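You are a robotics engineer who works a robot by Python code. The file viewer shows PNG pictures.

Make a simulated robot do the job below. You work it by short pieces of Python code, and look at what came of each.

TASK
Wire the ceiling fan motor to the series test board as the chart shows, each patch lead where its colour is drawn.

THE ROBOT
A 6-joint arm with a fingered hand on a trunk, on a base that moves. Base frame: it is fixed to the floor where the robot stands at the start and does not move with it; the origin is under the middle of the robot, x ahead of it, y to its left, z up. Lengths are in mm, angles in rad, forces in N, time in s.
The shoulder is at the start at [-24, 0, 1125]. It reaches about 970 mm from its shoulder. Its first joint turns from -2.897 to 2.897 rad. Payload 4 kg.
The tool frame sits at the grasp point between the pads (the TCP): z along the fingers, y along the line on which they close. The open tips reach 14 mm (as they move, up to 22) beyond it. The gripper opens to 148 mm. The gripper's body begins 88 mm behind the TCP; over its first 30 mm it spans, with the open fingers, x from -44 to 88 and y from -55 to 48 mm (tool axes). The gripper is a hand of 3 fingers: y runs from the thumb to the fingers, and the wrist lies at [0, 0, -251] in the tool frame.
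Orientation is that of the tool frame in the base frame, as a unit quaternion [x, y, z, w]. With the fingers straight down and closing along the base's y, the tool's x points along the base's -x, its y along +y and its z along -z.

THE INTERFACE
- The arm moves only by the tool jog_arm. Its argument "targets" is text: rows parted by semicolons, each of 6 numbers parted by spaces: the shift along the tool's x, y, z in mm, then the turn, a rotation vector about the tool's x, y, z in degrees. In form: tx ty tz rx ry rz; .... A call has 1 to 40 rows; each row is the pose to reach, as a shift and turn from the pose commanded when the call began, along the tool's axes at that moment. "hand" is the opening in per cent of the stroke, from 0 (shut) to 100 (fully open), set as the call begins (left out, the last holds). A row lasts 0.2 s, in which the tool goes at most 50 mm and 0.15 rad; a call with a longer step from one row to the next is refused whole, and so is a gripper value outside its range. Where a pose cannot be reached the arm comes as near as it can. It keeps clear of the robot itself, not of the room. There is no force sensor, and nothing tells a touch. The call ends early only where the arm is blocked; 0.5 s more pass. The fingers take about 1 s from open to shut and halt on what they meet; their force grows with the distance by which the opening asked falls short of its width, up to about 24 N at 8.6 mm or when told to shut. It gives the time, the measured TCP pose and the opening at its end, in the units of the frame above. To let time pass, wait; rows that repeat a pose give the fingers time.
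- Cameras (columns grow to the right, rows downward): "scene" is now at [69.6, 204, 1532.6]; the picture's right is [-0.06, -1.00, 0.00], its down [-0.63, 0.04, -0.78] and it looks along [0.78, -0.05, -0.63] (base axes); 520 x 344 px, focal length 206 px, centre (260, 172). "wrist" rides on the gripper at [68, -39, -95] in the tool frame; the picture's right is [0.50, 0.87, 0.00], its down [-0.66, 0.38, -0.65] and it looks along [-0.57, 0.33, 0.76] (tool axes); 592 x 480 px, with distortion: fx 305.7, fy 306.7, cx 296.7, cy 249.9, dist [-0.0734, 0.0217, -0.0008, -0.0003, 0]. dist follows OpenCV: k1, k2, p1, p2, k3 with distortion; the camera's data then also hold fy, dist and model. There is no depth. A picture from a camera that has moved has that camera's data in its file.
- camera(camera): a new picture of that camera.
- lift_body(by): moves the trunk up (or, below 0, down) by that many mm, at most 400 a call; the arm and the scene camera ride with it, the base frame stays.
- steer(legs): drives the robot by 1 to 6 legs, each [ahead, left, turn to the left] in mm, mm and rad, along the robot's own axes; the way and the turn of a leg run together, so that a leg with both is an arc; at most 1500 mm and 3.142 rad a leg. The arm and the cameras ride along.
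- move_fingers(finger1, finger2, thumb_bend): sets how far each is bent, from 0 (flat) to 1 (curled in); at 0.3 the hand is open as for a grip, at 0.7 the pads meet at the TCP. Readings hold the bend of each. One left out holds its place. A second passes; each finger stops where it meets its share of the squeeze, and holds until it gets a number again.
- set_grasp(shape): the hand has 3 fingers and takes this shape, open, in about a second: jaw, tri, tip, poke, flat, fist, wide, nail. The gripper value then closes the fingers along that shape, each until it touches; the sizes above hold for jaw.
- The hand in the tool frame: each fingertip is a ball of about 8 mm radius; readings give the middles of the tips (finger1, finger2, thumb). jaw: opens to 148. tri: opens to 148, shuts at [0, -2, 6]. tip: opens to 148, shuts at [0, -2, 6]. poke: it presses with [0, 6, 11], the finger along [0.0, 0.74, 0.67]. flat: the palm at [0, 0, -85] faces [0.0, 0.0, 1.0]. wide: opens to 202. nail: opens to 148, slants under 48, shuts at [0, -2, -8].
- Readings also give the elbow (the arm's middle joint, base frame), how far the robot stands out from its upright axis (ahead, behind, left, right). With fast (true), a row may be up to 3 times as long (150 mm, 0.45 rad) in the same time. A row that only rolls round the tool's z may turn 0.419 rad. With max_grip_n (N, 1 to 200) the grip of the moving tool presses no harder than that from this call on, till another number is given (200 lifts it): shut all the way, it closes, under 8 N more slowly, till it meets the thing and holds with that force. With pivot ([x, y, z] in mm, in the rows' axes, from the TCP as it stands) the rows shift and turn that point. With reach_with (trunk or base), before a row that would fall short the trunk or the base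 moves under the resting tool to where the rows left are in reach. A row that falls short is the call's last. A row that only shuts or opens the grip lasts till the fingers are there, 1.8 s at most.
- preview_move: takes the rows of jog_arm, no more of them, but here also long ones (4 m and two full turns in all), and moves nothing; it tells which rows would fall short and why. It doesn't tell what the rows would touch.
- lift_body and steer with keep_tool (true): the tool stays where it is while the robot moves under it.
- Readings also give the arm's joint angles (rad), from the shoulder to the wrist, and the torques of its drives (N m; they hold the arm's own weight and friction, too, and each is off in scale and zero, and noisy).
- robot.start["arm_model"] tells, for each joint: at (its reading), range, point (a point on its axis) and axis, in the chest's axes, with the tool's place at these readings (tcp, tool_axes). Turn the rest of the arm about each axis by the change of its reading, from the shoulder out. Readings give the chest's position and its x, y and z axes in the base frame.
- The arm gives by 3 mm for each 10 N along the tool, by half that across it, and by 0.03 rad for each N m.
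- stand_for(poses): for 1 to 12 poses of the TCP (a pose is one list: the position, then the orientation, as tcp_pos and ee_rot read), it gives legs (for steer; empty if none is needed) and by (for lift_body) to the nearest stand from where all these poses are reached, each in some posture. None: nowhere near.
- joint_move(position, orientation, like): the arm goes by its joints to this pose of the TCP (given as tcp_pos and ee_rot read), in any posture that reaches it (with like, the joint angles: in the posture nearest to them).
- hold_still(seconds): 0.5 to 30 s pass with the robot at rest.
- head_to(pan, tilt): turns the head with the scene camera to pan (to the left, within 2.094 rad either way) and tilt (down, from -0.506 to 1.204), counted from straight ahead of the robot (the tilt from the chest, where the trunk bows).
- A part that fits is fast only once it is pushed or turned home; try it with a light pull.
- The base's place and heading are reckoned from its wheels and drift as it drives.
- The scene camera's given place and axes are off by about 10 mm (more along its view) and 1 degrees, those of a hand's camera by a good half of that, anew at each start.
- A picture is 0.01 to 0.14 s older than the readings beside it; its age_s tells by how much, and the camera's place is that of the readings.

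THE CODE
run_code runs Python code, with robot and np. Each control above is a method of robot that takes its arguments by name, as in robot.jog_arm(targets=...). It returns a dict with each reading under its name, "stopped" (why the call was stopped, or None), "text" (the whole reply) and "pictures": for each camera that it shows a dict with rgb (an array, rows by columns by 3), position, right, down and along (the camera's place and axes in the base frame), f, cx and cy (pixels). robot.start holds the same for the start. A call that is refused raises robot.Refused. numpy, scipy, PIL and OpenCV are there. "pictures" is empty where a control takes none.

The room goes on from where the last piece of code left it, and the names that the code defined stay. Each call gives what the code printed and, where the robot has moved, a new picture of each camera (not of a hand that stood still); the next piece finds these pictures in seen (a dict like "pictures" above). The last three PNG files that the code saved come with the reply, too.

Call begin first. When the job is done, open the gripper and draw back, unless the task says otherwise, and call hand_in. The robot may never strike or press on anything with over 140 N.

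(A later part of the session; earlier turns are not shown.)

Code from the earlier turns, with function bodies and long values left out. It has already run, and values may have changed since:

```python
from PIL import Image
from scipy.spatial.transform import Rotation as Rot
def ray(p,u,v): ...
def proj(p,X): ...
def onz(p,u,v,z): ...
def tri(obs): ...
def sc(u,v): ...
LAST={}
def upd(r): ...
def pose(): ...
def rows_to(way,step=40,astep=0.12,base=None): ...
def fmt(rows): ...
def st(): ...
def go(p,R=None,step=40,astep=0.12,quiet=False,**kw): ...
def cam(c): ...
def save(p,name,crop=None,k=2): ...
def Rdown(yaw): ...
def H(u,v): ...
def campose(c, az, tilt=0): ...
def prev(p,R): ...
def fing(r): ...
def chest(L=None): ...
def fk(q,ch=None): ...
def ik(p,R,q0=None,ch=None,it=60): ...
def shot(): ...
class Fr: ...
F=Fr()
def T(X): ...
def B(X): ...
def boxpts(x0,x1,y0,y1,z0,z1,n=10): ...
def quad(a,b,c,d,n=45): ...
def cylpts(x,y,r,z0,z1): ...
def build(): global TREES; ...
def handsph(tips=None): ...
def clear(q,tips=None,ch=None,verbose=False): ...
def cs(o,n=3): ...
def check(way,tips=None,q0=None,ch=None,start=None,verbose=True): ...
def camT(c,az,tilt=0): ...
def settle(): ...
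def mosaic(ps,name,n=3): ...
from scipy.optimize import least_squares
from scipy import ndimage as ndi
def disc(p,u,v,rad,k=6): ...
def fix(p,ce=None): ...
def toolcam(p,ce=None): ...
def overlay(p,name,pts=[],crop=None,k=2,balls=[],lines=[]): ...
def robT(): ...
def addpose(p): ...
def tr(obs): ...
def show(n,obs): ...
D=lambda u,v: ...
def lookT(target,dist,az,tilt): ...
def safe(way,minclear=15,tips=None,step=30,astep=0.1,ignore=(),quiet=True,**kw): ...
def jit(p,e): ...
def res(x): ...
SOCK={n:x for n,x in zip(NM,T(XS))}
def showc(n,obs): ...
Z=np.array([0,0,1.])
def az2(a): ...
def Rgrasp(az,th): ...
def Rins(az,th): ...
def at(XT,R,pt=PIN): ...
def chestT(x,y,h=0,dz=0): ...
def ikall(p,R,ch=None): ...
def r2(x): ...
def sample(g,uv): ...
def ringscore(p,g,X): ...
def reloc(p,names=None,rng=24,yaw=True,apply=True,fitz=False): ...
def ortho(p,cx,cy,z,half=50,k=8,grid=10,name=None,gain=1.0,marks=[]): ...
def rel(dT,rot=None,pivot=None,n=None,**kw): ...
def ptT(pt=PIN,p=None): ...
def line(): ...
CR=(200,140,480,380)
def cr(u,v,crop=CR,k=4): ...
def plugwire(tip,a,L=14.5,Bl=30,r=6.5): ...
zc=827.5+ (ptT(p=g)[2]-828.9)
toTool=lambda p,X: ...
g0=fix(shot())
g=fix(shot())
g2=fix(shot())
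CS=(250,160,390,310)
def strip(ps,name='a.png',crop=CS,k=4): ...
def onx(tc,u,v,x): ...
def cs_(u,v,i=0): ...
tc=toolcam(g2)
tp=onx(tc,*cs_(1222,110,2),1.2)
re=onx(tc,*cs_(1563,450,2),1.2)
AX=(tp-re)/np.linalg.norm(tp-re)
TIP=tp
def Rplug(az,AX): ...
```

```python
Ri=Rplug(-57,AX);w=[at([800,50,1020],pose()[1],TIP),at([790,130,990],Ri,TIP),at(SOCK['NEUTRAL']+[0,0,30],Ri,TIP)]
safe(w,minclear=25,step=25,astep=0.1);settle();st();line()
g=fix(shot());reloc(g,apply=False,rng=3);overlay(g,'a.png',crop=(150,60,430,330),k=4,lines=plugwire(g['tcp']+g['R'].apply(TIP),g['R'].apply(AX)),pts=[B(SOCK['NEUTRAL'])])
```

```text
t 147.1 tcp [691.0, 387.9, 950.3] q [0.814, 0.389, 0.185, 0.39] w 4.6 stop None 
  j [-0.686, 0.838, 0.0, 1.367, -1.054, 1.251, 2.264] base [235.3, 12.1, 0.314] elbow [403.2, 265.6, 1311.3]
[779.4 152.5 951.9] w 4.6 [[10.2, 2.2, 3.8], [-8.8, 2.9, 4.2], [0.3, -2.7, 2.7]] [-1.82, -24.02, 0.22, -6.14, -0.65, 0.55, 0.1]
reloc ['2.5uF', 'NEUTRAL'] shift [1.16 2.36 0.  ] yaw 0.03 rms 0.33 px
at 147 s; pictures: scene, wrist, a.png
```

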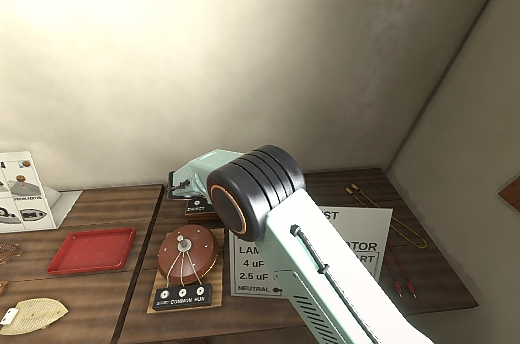

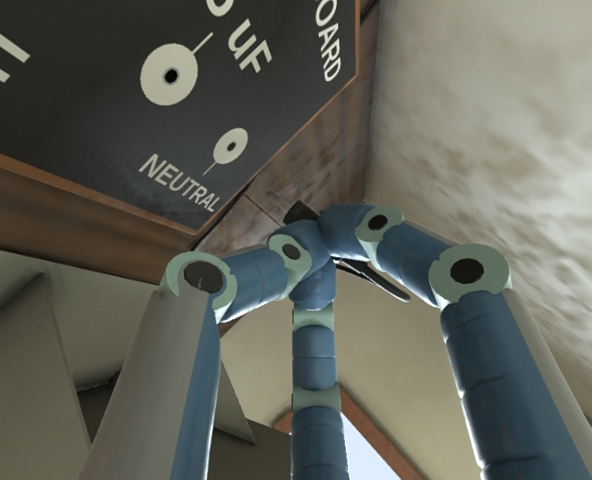

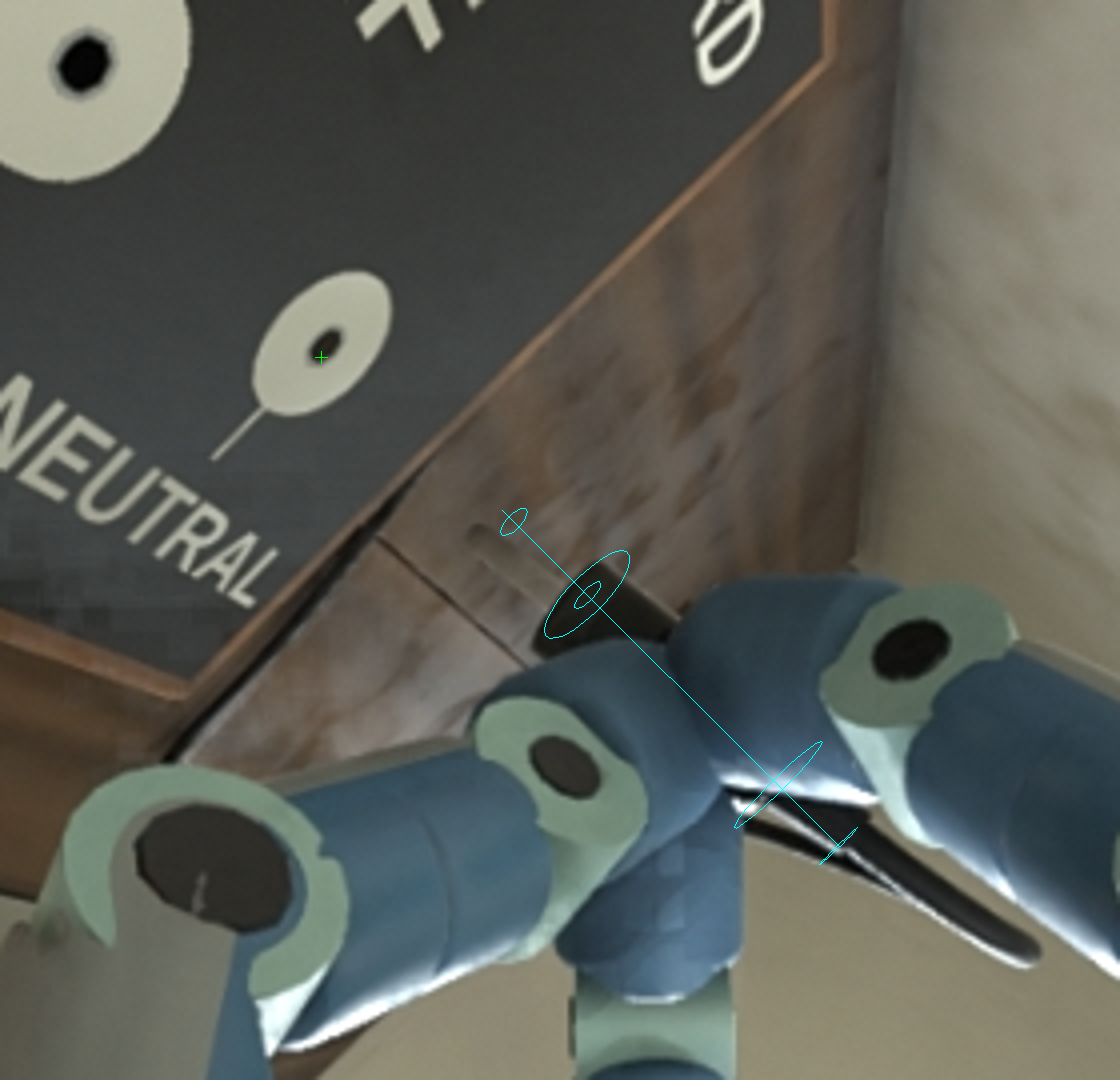

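```python
upd(robot.hold_still(seconds=3));g2=fix(shot())
CS=(240,160,400,310)
def enh(im,g=1.6): return (255*(im/255.)**(1/g)).astype(np.uint8)
def strip(ps,name='a.png',crop=None,k=5,gain=1.3,**kw): Image.fromarray(enh(np.hstack([overlay(p,None,crop=crop or CS,k=k,**kw) for p in ps]),gain)).save(name)
strip([g,g2])
```

```text
at 150 s; pictures: scene, wrist, a.png
```

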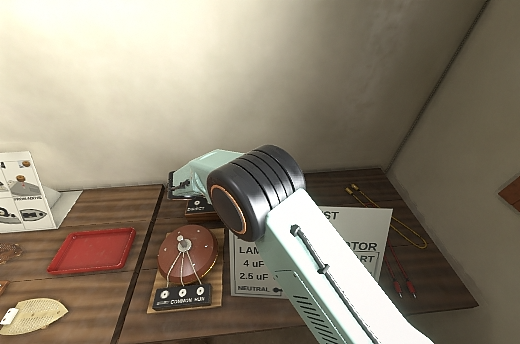

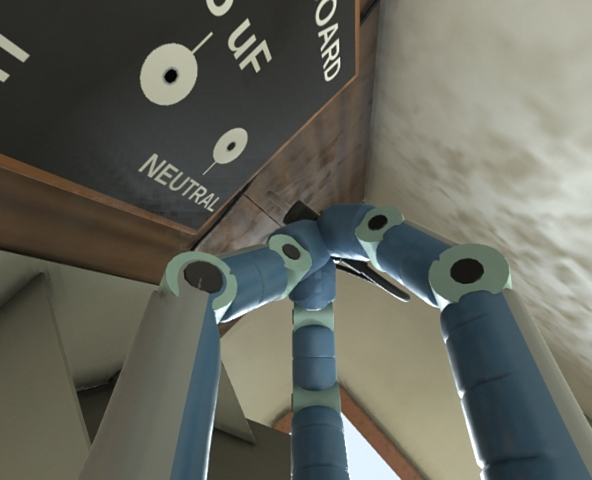

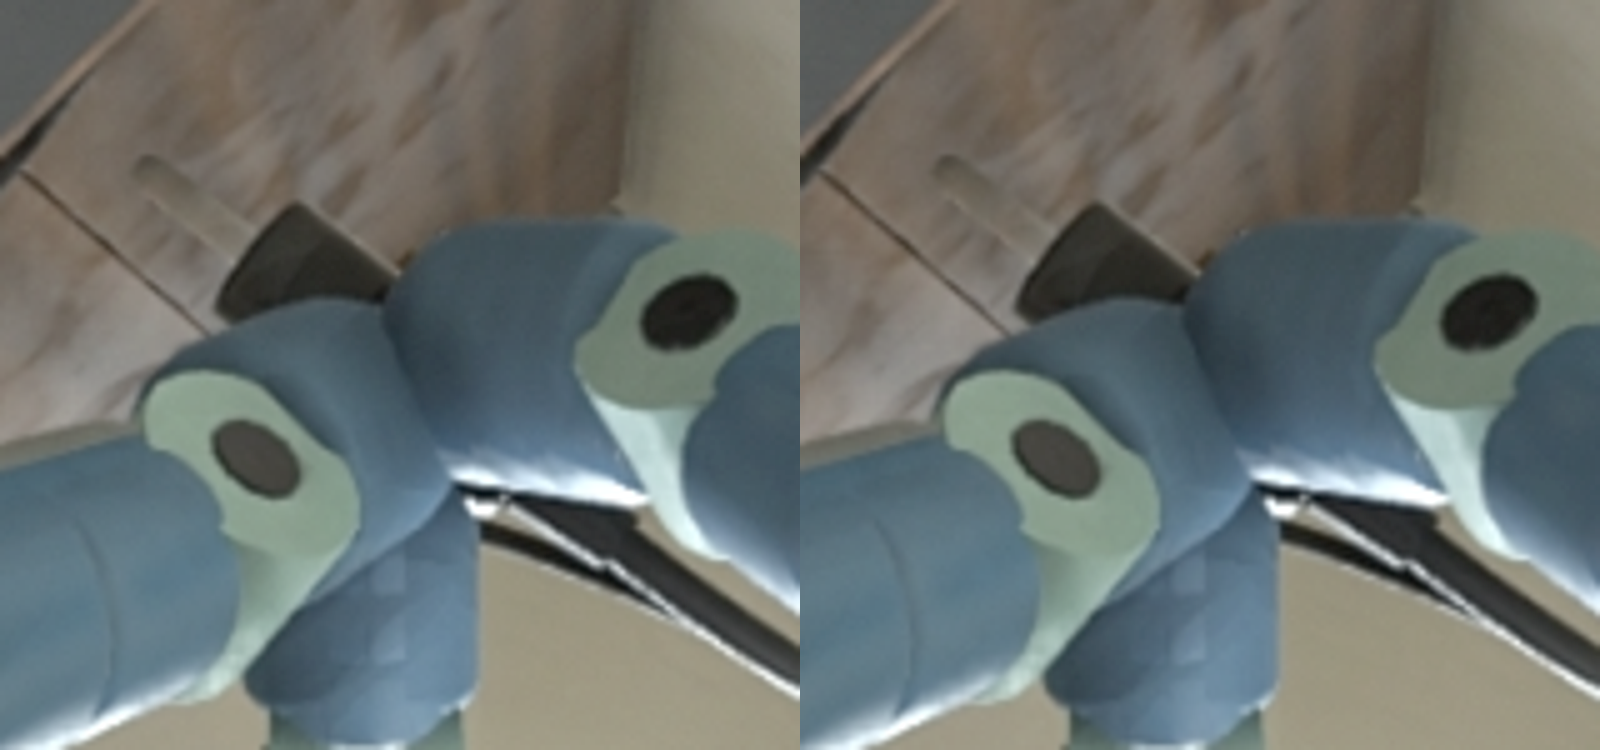

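```python
def fitplug(p,tipuv,reuv,k=5,crop=None,L=54.5,x0=1.0,sx=0.7):
    tc=toolcam(p);U=np.array([cr(*tipuv,crop or CS,k),cr(*reuv,crop or CS,k)])
    def un(x):
        a=np.array([np.sin(x[4]),-np.sin(x[3])*np.cos(x[4]),np.cos(x[3])*np.cos(x[4])]);return x[:3],a
    def rs(x):
        t,a=un(x);return np.r_[(proj(tc,[t,t-a*L])-U).ravel()/0.4,((t-a*33)[0]-x0)/sx,x[4]/0.03]
    s_=least_squares(rs,[1,-20,33,.9,0]);t,a=un(s_.x);print('tip',t,'axis',a,'theta %.1f'%np.degrees(s_.x[3]),'res',s_.fun.round(1));return t,a
TIP,AX=fitplug(g2,(139,160),(620,546))
reloc(g2,rng=3,yaw=False)
Ri=Rplug(-57,AX);w=[at(SOCK['NEUTRAL']+[0,0,25],Ri,TIP),at(SOCK['NEUTRAL']+[0,0,8],Ri,TIP)]
q=check(w+[at(SOCK['NEUTRAL']+[0,0,-14],Ri,TIP)])[2];print(cs(clear(q),6))
safe(w,minclear=10,step=10,astep=0.05);settle();line()
g=fix(shot());reloc(g,rng=3,yaw=False);print(ptT(TIP,g))
def view(g,n,name='a.png',crop=None,k=5,gain=1.3):
    im=overlay(g,None,crop=crop or (215,135,400,310),k=k,lines=plugwire(g['tcp']+g['R'].apply(TIP),g['R'].apply(AX))+[np.array([B(SOCK[n]),B(SOCK[n]+[0,0,70])])])
    Image.fromarray(enh(np.hstack([overlay(g,None,crop=crop or (215,135,400,310),k=k),im]),gain)).save(name)
view(g,'NEUTRAL')
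```

```text
tip [ -0.212 -23.744  29.313] axis [-0.019 -0.88   0.475] theta 61.6 res [-0.1 -0.3  0.2  0.1 -0.9 -0.6]
reloc ['2.5uF', 'NEUTRAL'] shift [1.13 2.39 0.  ] yaw 0.00 rms 0.31 px
ikerr 0.0 q [-0.72  1.01  1.31 -1.21  1.35  2.44] fing-board:-7 hand-motor:10 arm-motor:10 hand-board:12
fing-board:-7 hand-motor:10 arm-motor:10 hand-board:12 hand-bulb:40 arm-chart:40
Traceback (most recent call last):
  File "code41", line 13, in <module>
    safe(w,minclear=10,step=10,astep=0.05);settle();line()
    ~~~~^^^^^^^^^^^^^^^^^^^^^^^^^^^^^^^^^^
  File "code23", line 4, in safe
    if e>2 or o[0][0]<minclear: raise RuntimeError('unsafe: ikerr %.1f %s q %s'%(e,cs(o),q.round(2)))
                                ^^^^^^^^^^^^^^^^^^^^^^^^^^^^^^^^^^^^^^^^^^^^^^^^^^^^^^^^^^^^^^^^^^^^^
RuntimeError: unsafe: ikerr 0.0 fing-board:7 arm-motor:27 hand-motor:27 q [-0.72  0.96  0.    1.33 -1.2   1.36  2.41]
at 150 s; pictures: none, as the robot has not moved
```

```python
Ri=Rplug(-62,AX);w=[at(SOCK['NEUTRAL']+[0,0,25],Ri,TIP),at(SOCK['NEUTRAL']+[0,0,8],Ri,TIP)]
q=check(w+[at(SOCK['NEUTRAL']+[0,0,-7],Ri,TIP)])[2];print(cs(clear(q),6))
safe(w,minclear=5,step=10,astep=0.05);settle();line()
g=fix(shot());reloc(g,rng=3,yaw=False);print(ptT(TIP,g))
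def view(g,n,name='a.png',crop=None,k=5,gain=1.3):
    im=overlay(g,None,crop=crop or (215,135,400,310),k=k,lines=plugwire(g['tcp']+g['R'].apply(TIP),g['R'].apply(AX))+[np.array([B(SOCK[n]),B(SOCK[n]+[0,0,70])])])
    Image.fromarray(enh(np.hstack([overlay(g,None,crop=crop or (215,135,400,310),k=k),im]),gain)).save(name)
view(g,'NEUTRAL')
```

```text
ikerr 0.0 q [-0.71  1.04  1.21 -1.14  1.42  2.4 ] fing-board:-7 hand-board:19 arm-motor:27 hand-motor:27
fing-board:-7 hand-board:19 arm-motor:27 hand-motor:27 hand-bulb:31 arm-chart:45
[777.9 154.3 927. ] w 4.6 [[10.2, 2.2, 3.8], [-8.8, 2.9, 4.2], [0.3, -2.7, 2.7]] [-2.08, -25.26, 0.28, -5.87, -0.69, 0.7, 0.12]
reloc ['2.5uF', 'NEUTRAL'] shift [-1.33  0.41  0.  ] yaw -0.00 rms 0.15 px
[781.983 149.254 887.396]
at 153 s; pictures: scene, wrist, a.png
```

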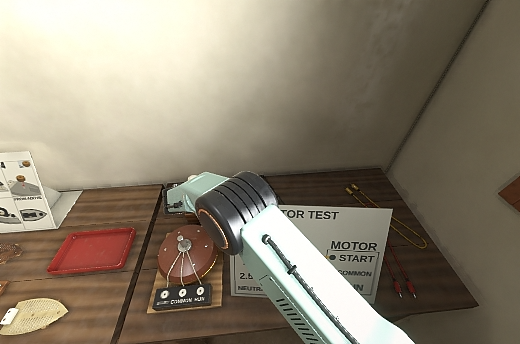

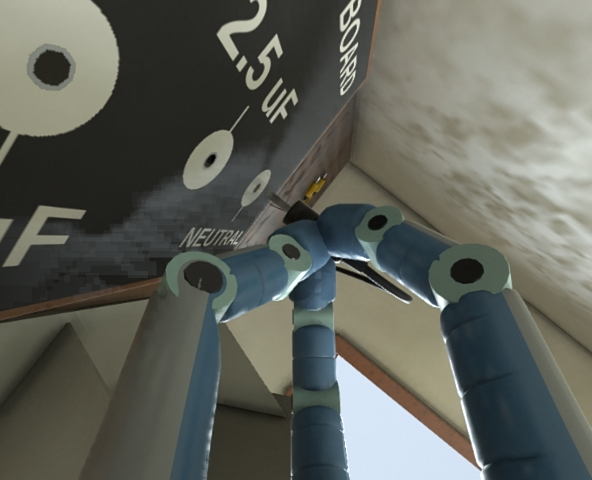

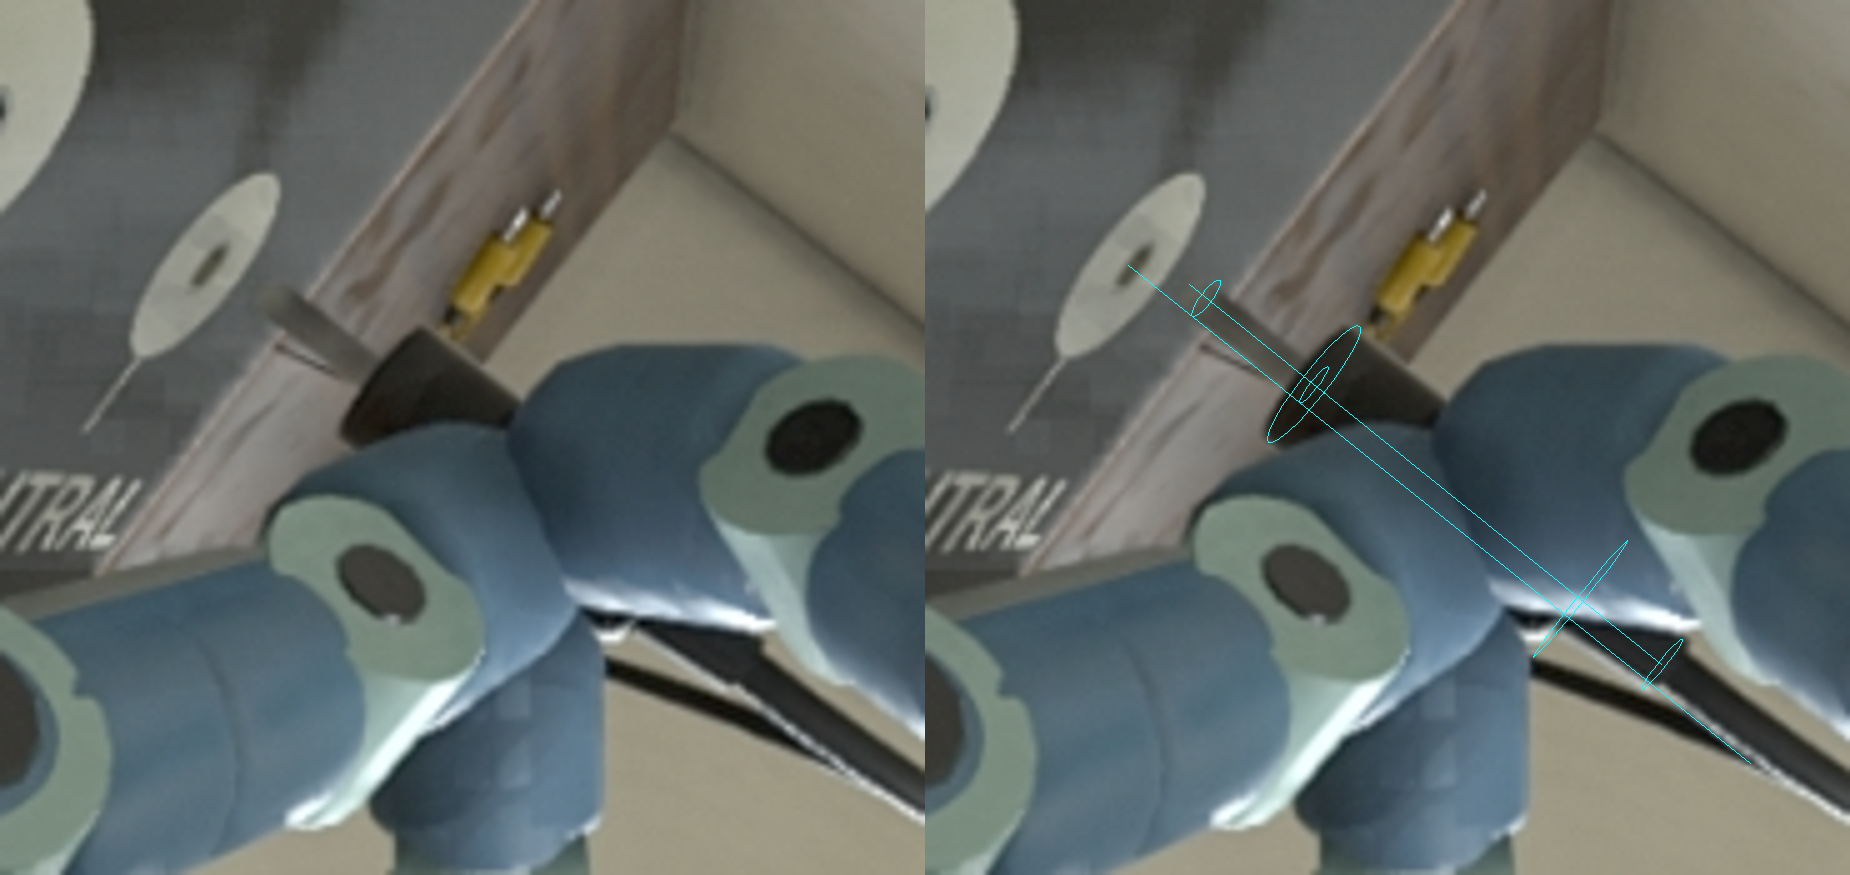

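```python
def ringfit(p,names,apply=True,it=4,rad=10.0,verbose=True,srot=0.002,name=None):
    g=ndi.gaussian_filter(p['rgb'].astype(np.float32).mean(2),0.5);x=np.zeros(6);c0=B(np.mean([SOCK[n] for n in names],0))
    an=np.linspace(0,2*np.pi,60,endpoint=False);cc=np.stack([np.cos(an),np.sin(an),0*an],1);tt=np.stack([-np.sin(an),np.cos(an),0*an],1)
    def mv(X,x): return p['position']+Rot.from_rotvec(x[3:]).apply(X-p['position'])+x[:3]
    for k in range(it):
        PX=[];UV=[];NN=[]
        for n in names:
            X=B(SOCK[n]+rad*cc)
            if ((X-p['position'])@p['along']).min()<15: continue
            u=proj(p,mv(X,x));t=proj(p,mv(B(SOCK[n]+rad*cc+0.05*tt),x))-u;t/=np.linalg.norm(t,axis=1)[:,None];nr=np.stack([t[:,1],-t[:,0]],1)
            uc=proj(p,mv(B(SOCK[n])[None],x))[0];nr*=np.sign(((u-uc)*nr).sum(1))[:,None]
            for Xi,ui,ni in zip(X,u,nr):
                W=np.clip(abs((ui-uc)@ni)*(0.6 if k<2 else 0.3),2.2,14);s_=np.arange(-W,W+.01,0.2);v=sample(g,ui+s_[:,None]*ni)
                if np.isnan(v).any(): continue
                d=-np.gradient(v);i=np.argmax(d)
                if i<4 or i>len(v)-5 : continue
                hi,lo=v[max(0,i-8)],v[min(len(v)-1,i+8)]
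                if hi-lo<28: continue
                j=slice(max(0,i-5),i+6);w_=np.maximum(d[j],0)**2;PX.append(Xi);UV.append(ui+ni*(s_[j]@w_/w_.sum()));NN.append(ni)
        if len(PX)<15: print('ringfit failed');return
        PX,UV,NN=map(np.array,(PX,UV,NN))
        so=least_squares(lambda x:np.r_[((proj(p,mv(PX,x))-UV)*NN).sum(1)/0.3,x[:3]/2,x[3:]/srot],x,loss='cauchy',x_scale=[1,1,1,.003,.003,.003]);x=so.x
    sh=mv(B(SOCK[names[0]])[None],x)[0]-B(SOCK[names[0]])
    if verbose: print('ringfit n',len(PX),'shift',F.R.inv().apply(sh).round(2),'rot',np.degrees(x[3:]).round(2),'med %.2f px'%(np.median(np.abs(so.fun[:-6]))*.3))
    if apply: F.t=F.t+sh
    return sh
ringfit(g,['NEUTRAL','2.5uF','4uF']);print(ptT(TIP,g))
def rings(names): 
    an=np.linspace(0,2*np.pi,40);cc=np.stack([np.cos(an),np.sin(an),0*an],1);return [B(SOCK[n]+r*cc) for n in names for r in(10,2.2)]
overlay(g,'a.png',crop=(0,0,300,240),k=4,lines=rings(['NEUTRAL','2.5uF','4uF']))
CS=(240,160,400,310);strip([g],'b.png',k=7)
```

```text
ringfit n 148 shift [ 0.07 -0.5   0.1 ] rot [0.26 0.04 0.04] med 0.15 px
[781.913 149.757 887.295]
at 153 s; pictures: a.png, b.png
```

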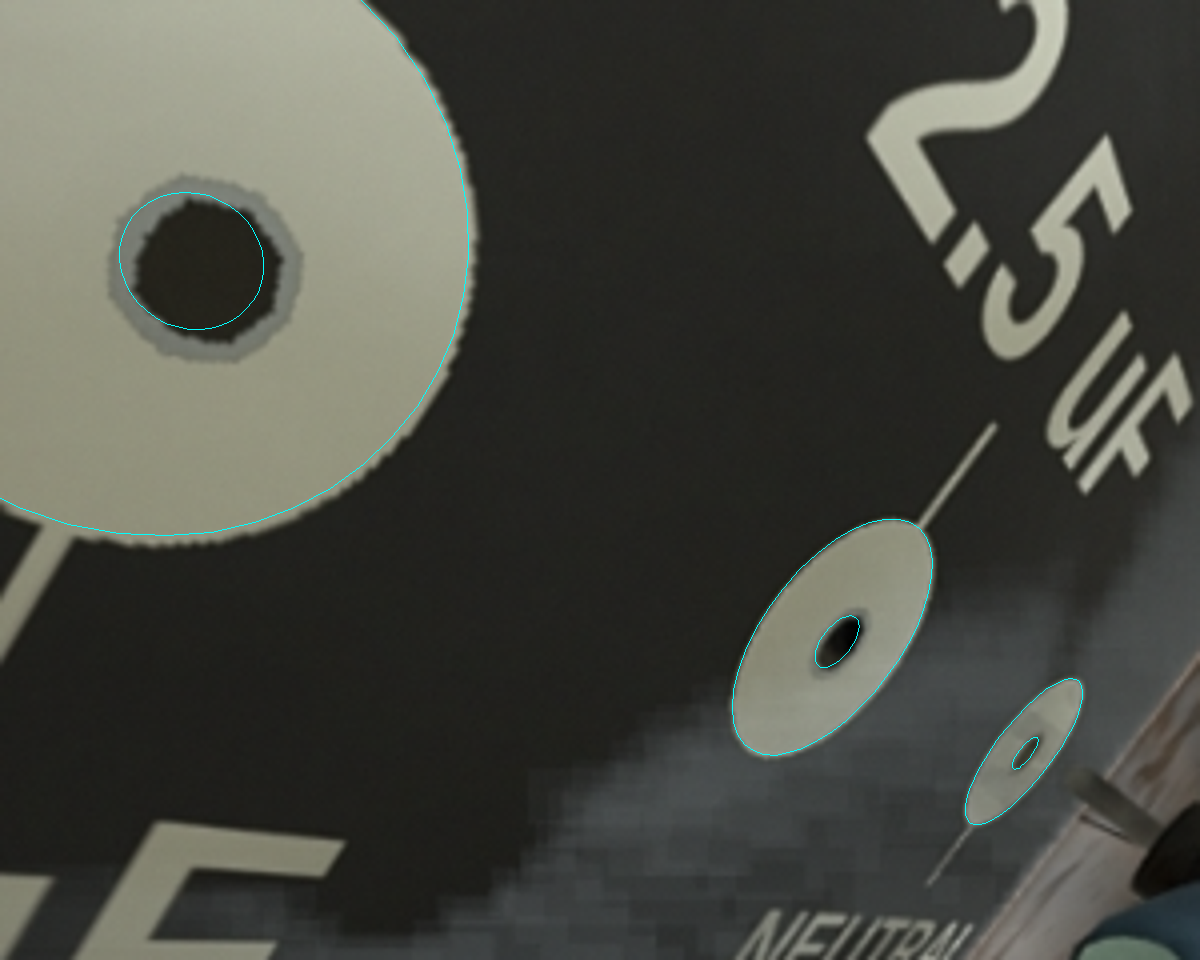

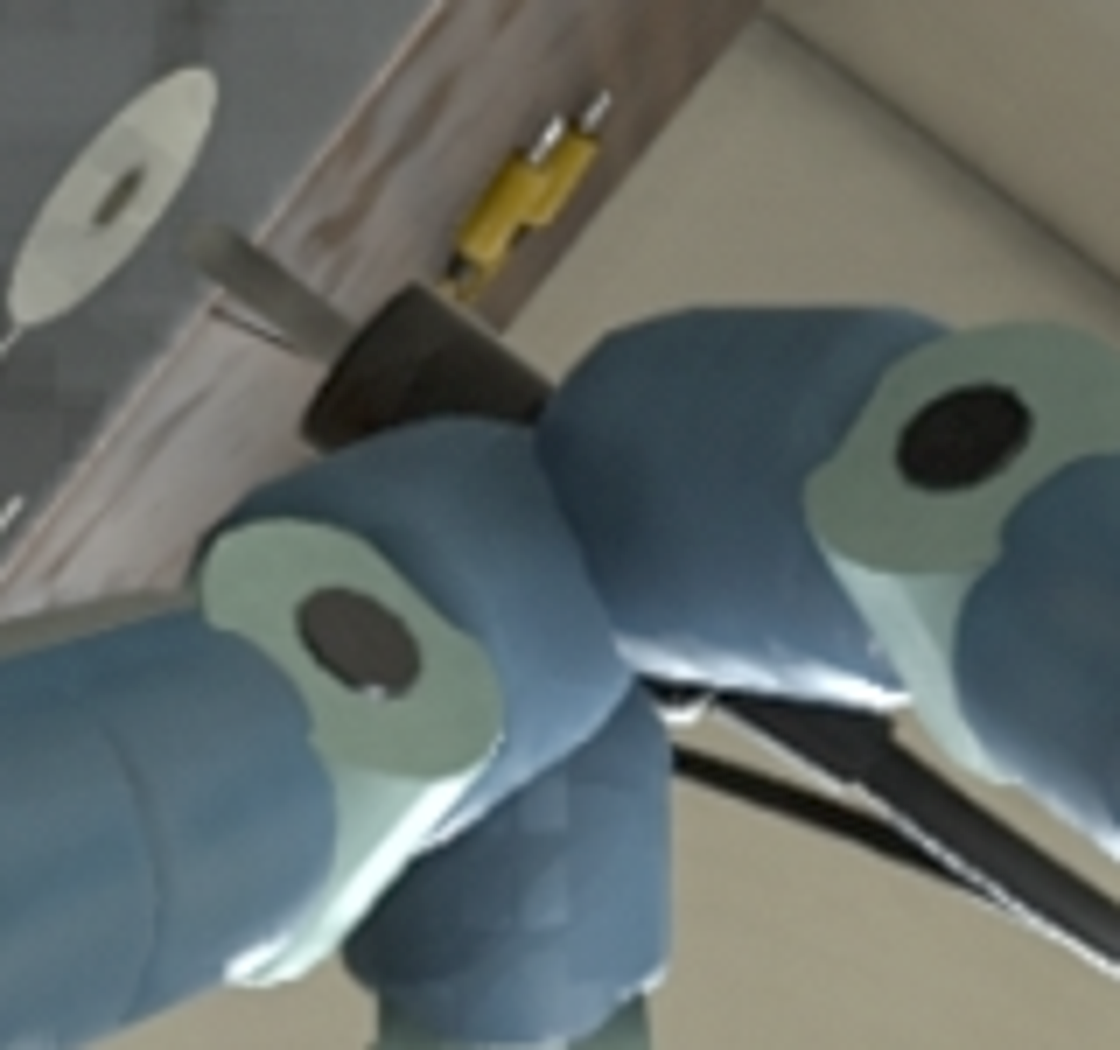

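```python
TIP,AX=fitplug(g,(186,234),(873,760),k=7);print(ptT(TIP,g),F.R.inv().apply(g['R'].apply(AX)))
tc=toolcam(g)
for x in (9,11,13):
    k1=onx(tc,203,277,x);k2=onx(tc,291.5,251.5,x-2);print(x,k1,k2,ptT(k1*[0,1,1],g),ptT(k2*[0,1,1],g))
print('cam',T(g['position']))
```

```text
tip [ -0.289 -24.214  27.82 ] axis [-0.015 -0.904  0.428] theta 64.6 res [-0.2 -0.3  0.3  0.1 -1.1 -0.5]
[781.121 151.078 887.586] [-0.018  0.047 -0.999]
9 [  9.    -39.995 -39.447] [  7.    -14.657 -13.54 ] [749.915 210.057 905.52 ] [765.971 179.167 915.578]
11 [ 11.    -40.217 -41.244] [  9.    -15.723 -16.147] [749.115 211.544 906.174] [764.659 181.642 915.873]
13 [ 13.    -40.439 -43.041] [ 11.    -16.788 -18.754] [748.315 213.031 906.829] [763.347 184.116 916.168]
cam [785.759 283.902 925.749]
at 153 s; pictures: none, as the robot has not moved
```

```python
N_='NEUTRAL';RN=['NEUTRAL','2.5uF','4uF']
def look(verbose=False):
    g=fix(shot());ringfit(g,RN,verbose=verbose);return g
def off(g): return ptT(TIP,g)-SOCK[N_]
e=off(g);rel([-e[0],-e[1],2.5-e[2]]);settle();g=look();print(off(g));e=off(g)
if np.abs(e[:2]).max()>0.25: rel([-e[0],-e[1],1.5-e[2]]);settle();g=look();print(off(g))
GS=[g]
for i in range(3):
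    rel([0,0,-1.2]);g=look();print(off(g),LAST['joint torques']);GS.append(g)
CZ=(245,170,305,230);strip(GS,crop=CZ,k=8)
```

```text
[0.077 0.277 3.49 ]
[ 0.026 -0.702  1.471]
[-0.138 -1.705  0.505] [-1.94, -24.84, 0.33, -5.69, -0.73, 0.63, 0.14]
[-0.073 -1.766 -0.272] [-2.1, -23.94, 0.26, -5.79, -0.47, 0.6, 0.14]
[ 0.437 -1.242 -1.213] [-1.48, -24.17, 0.27, -5.61, -0.44, 0.56, 0.08]
at 157 s; pictures: scene, wrist, a.png
```

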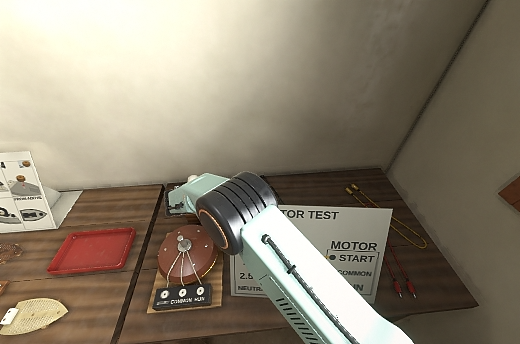

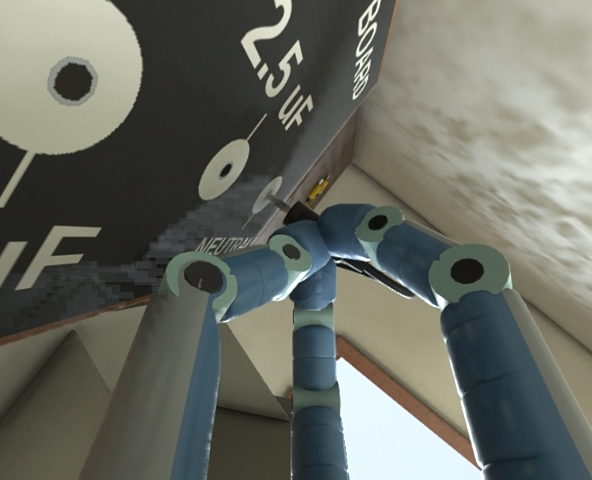

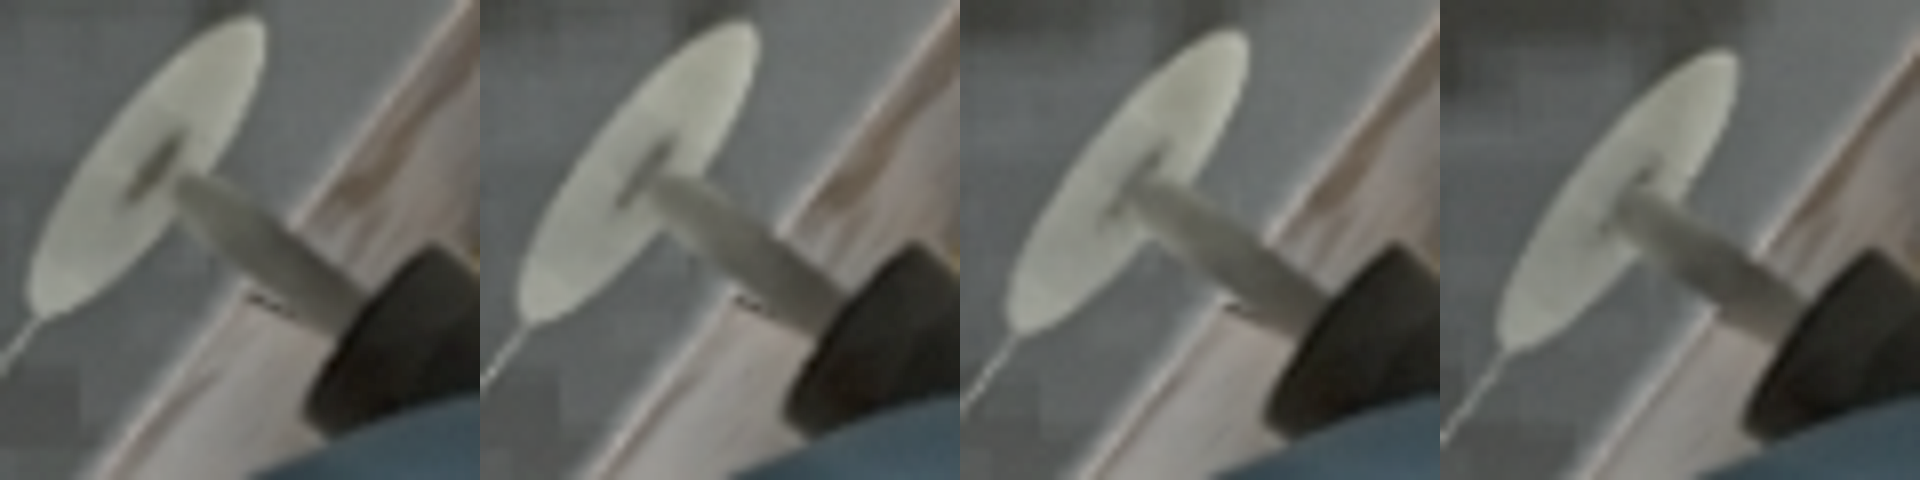

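```python
rel([0,0,4]);settle();g=look(True);print(off(g),LAST['joint torques']);strip([g],'b.png',k=7)
```

```text
ringfit n 148 shift [-1.82  1.05  0.2 ] rot [ 0.3  -0.    0.01] med 0.15 px
[-0.34  -1.303  1.728] [-2.07, -24.52, 0.25, -5.96, -0.69, 0.71, 0.1]
at 158 s; pictures: scene, wrist, b.png
```

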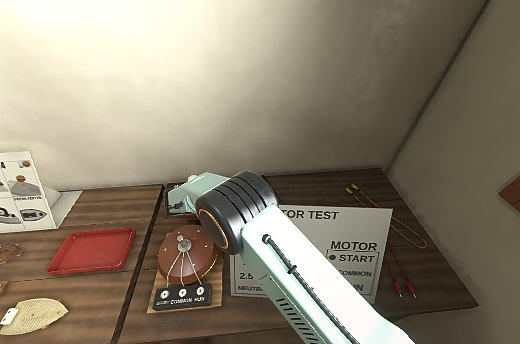

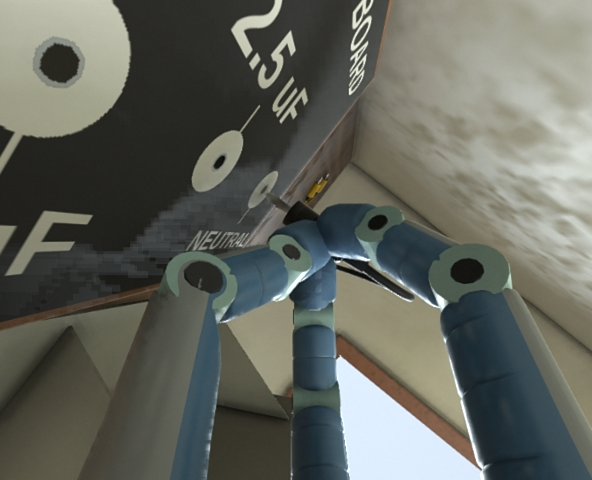

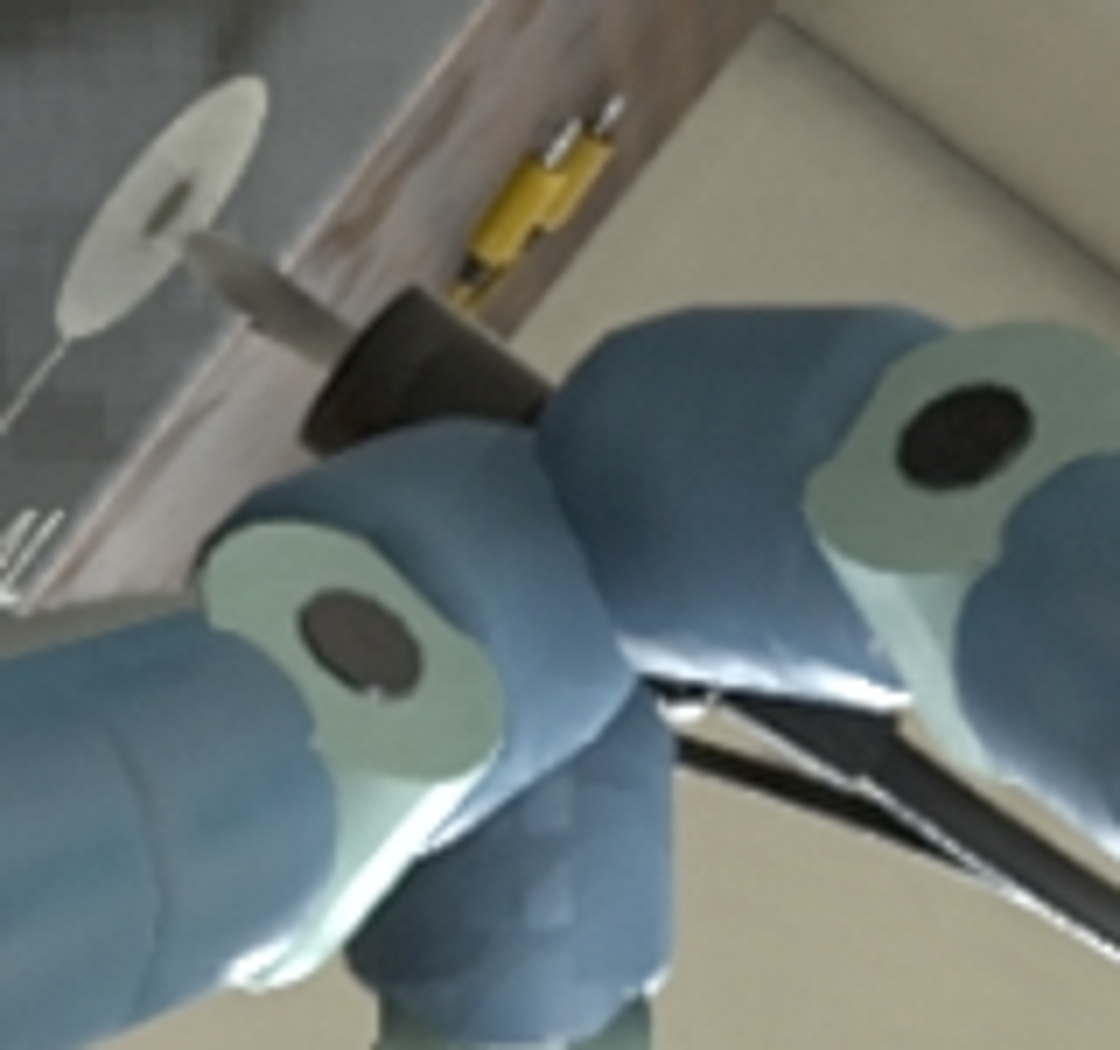

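```python
TIP,AX=fitplug(g,(184,240),(878,757),k=7);print(off(g))
def servo(target,tol=0.3,n=4):
    for i in range(n):
        g=look();e=off(g)-target
        if np.abs(e[:2]).max()<tol and abs(e[2])<0.7: break
        rel(-e);settle()
    else: g=look()
    print('servo',off(g));return g
rel([0,0,2]);g=servo(np.array([0,0,1.5]))
GS=[g]
for i in range(3):
    e=off(g);rel([-0.5*e[0],-0.5*e[1],-1.3]);settle();g=look();print(off(g),LAST['joint torques']);GS.append(g)
strip(GS,crop=CZ,k=8)
```

```text
tip [ -0.113 -24.348  26.702] axis [-0.008 -0.92   0.392] theta 66.9 res [-0.2 -0.3  0.4  0.1 -1.2 -0.3]
[-0.681 -0.298  2.143]
servo [-0.31   0.099  1.146]
[-0.26   0.078  0.091] [-2.11, -25.07, 0.26, -5.81, -0.72, 0.71, 0.12]
[ 0.547  0.249 -1.301] [-1.62, -24.75, 0.29, -5.51, -0.6, 0.68, 0.12]
[ 0.442  0.524 -2.166] [-1.42, -24.54, 0.24, -5.56, -0.62, 0.72, 0.11]
at 165 s; pictures: scene, wrist, a.png
```

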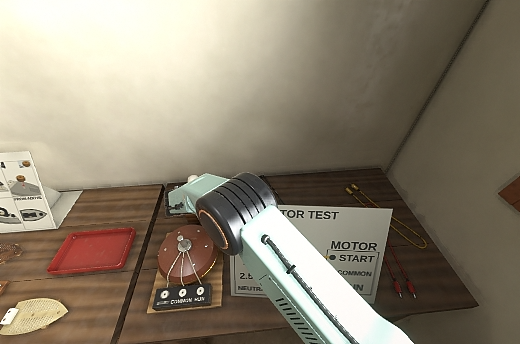

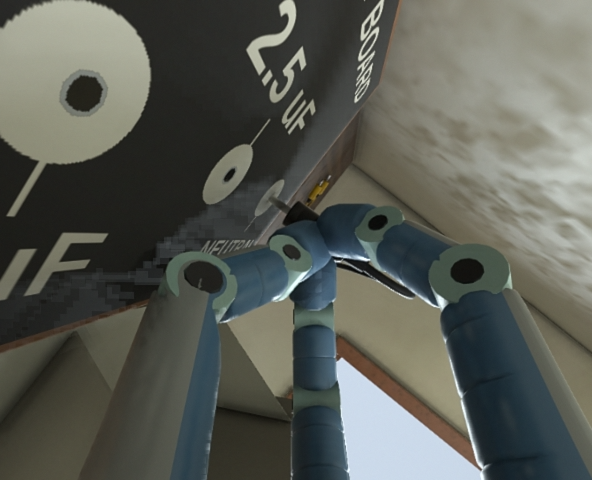

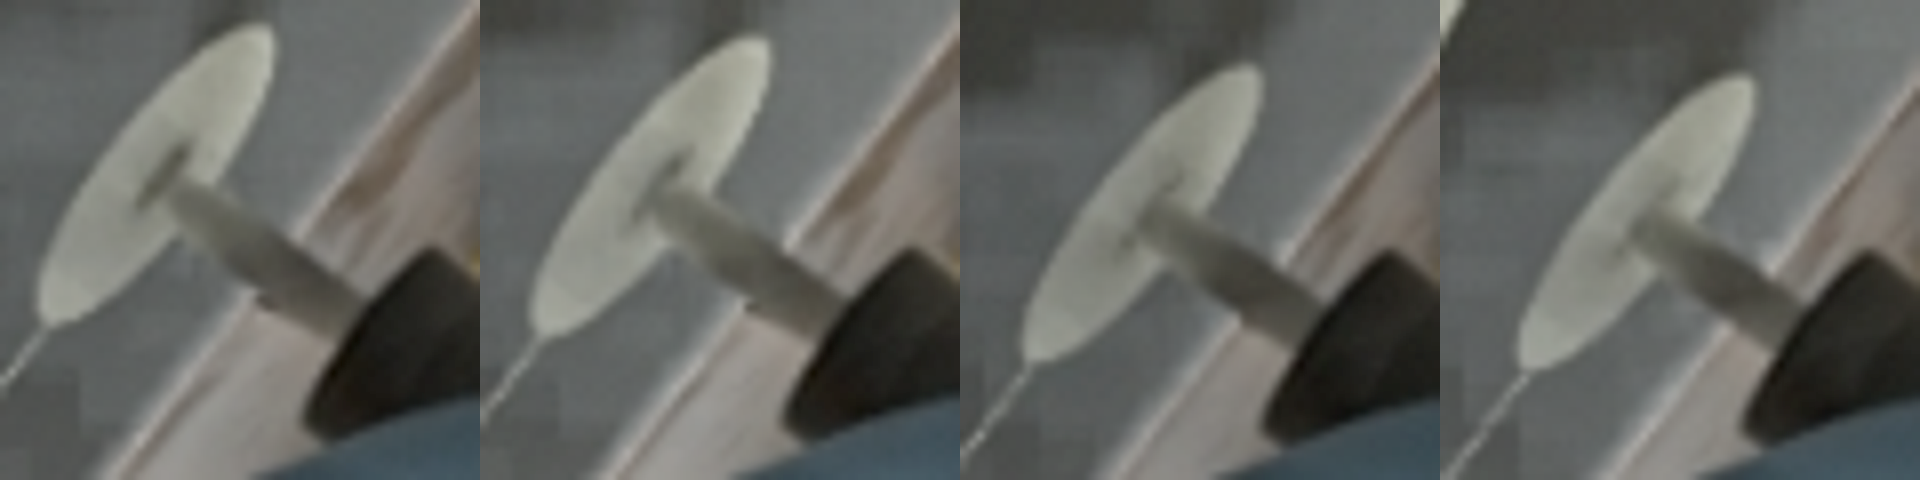

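```python
GS=[g]
for i in range(3):
    e=off(g);rel([-0.5*e[0],-0.5*e[1],-1.3]);settle();g=look();print(off(g),LAST['joint torques'],LAST['fingertips']);GS.append(g)
strip(GS,crop=CZ,k=8)
```

```text
[ 0.274 -0.103 -2.807] [-1.42, -23.75, 0.24, -5.34, -0.42, 0.65, 0.1] [[10.2, 2.2, 3.8], [-8.8, 2.9, 4.2], [0.4, -2.1, 2.1]]
[-0.207 -0.341 -4.535] [-1.75, -22.7, 0.27, -4.86, -0.05, 0.24, 0.11] [[9.1, 2.9, 3.6], [-9.0, 4.3, 4.1], [0.4, -2.1, 2.1]]
[-0.214 -0.363 -4.543] [-1.74, -22.74, 0.27, -4.9, -0.04, 0.24, 0.11] [[9.1, 2.9, 3.6], [-9.0, 4.3, 4.1], [0.4, -2.1, 2.1]]
at 169 s; pictures: scene, wrist, a.png
```

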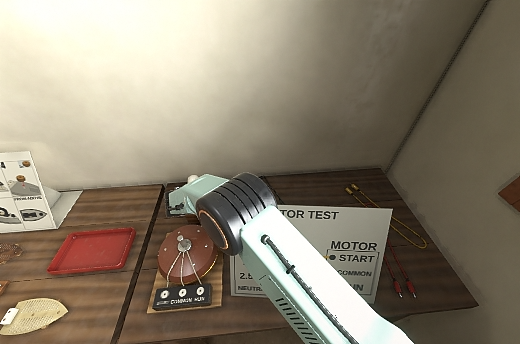

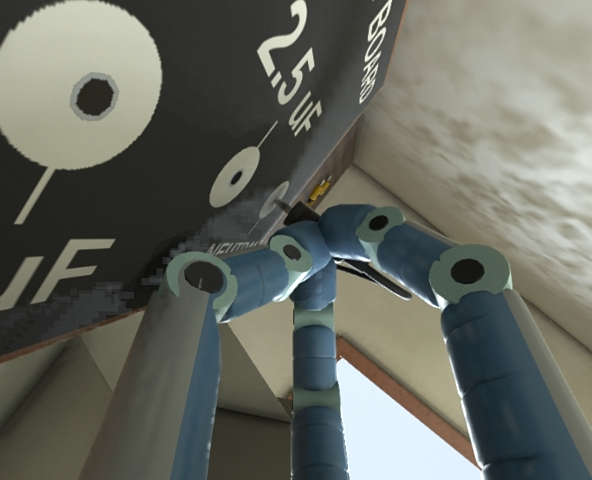

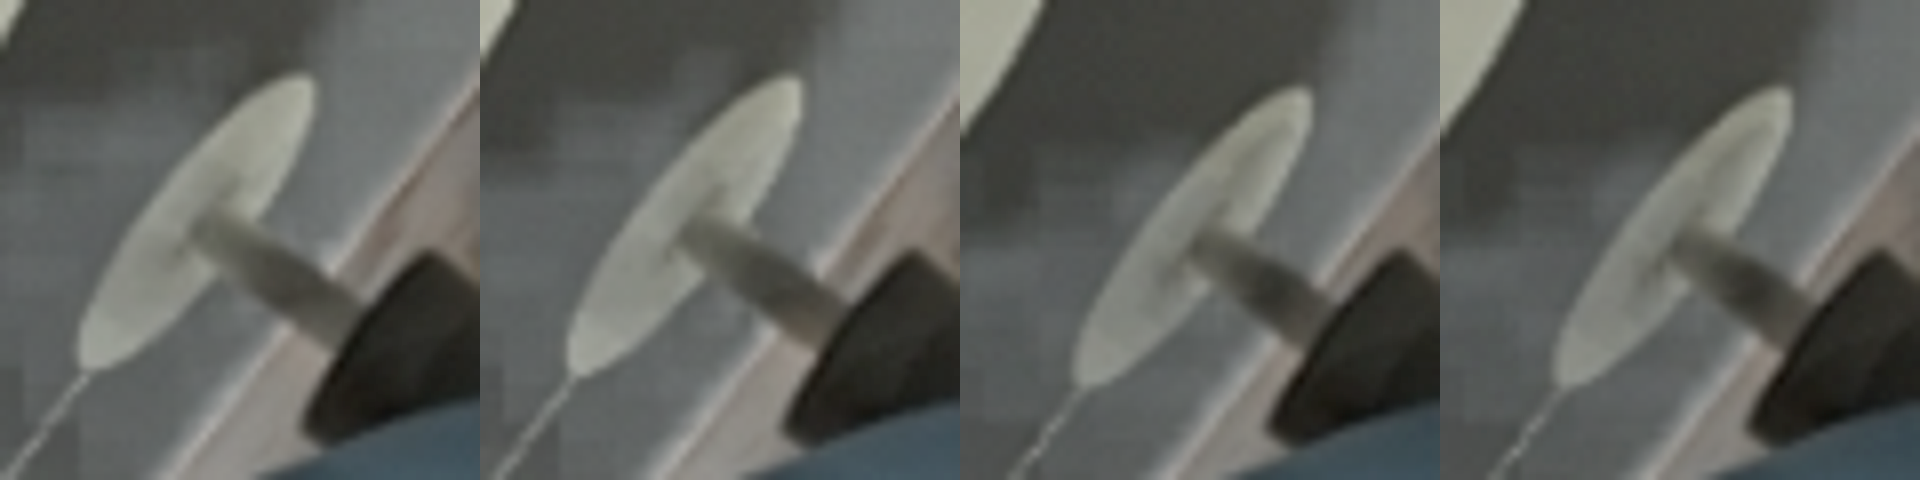

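```python
PV=np.array([0.3,5.5,13.5])
def pitch(deg,dz=0,n=None):
    # reduce the angle between tool axis and plug, turning about the pinch
    p0,R0=pose();d=R0.inv().apply([0,0,dz]);n=n or max(1,int(abs(deg)/2))
    r=upd(robot.jog_arm(targets=fmt([np.r_[d,deg,0,0]*(i+1)/n for i in range(n)]),pivot=PV.tolist()))
    if r['stopped']:print('STOPPED',r['stopped'])
print(F.R.inv().apply((pose()[1]*Rot.from_euler('x',10,degrees=True)).apply([0,0,1])),F.R.inv().apply(pose()[1].apply([0,0,1])))
print(ptT(PV,g)-SOCK[N_])
GS=[g]
for i in range(2):
    pitch(6);settle();g=look();print(ptT(PV,g)-SOCK[N_],LAST['joint torques'],LAST['fingertips']);GS.append(g)
strip(GS,crop=(240,160,380,300),k=4.5)
```

```text
[ 0.378 -0.691 -0.616] [ 0.42  -0.776 -0.47 ]
[ 0.65  -2.686 28.003]
[ 0.898 -2.655 25.38 ] [-2.1, -23.77, 0.22, -5.85, -0.52, 0.43, 0.12] [[9.6, 1.9, 3.7], [-9.3, 2.8, 4.8], [0.1, -1.6, 3.3]]
[-0.451 -1.753 24.612] [-1.88, -23.23, 0.27, -5.48, -0.37, 0.43, 0.15] [[10.3, 1.9, 4.8], [-9.8, 3.7, 6.3], [-0.2, -1.4, 3.1]]
at 172 s; pictures: scene, wrist, a.png
```

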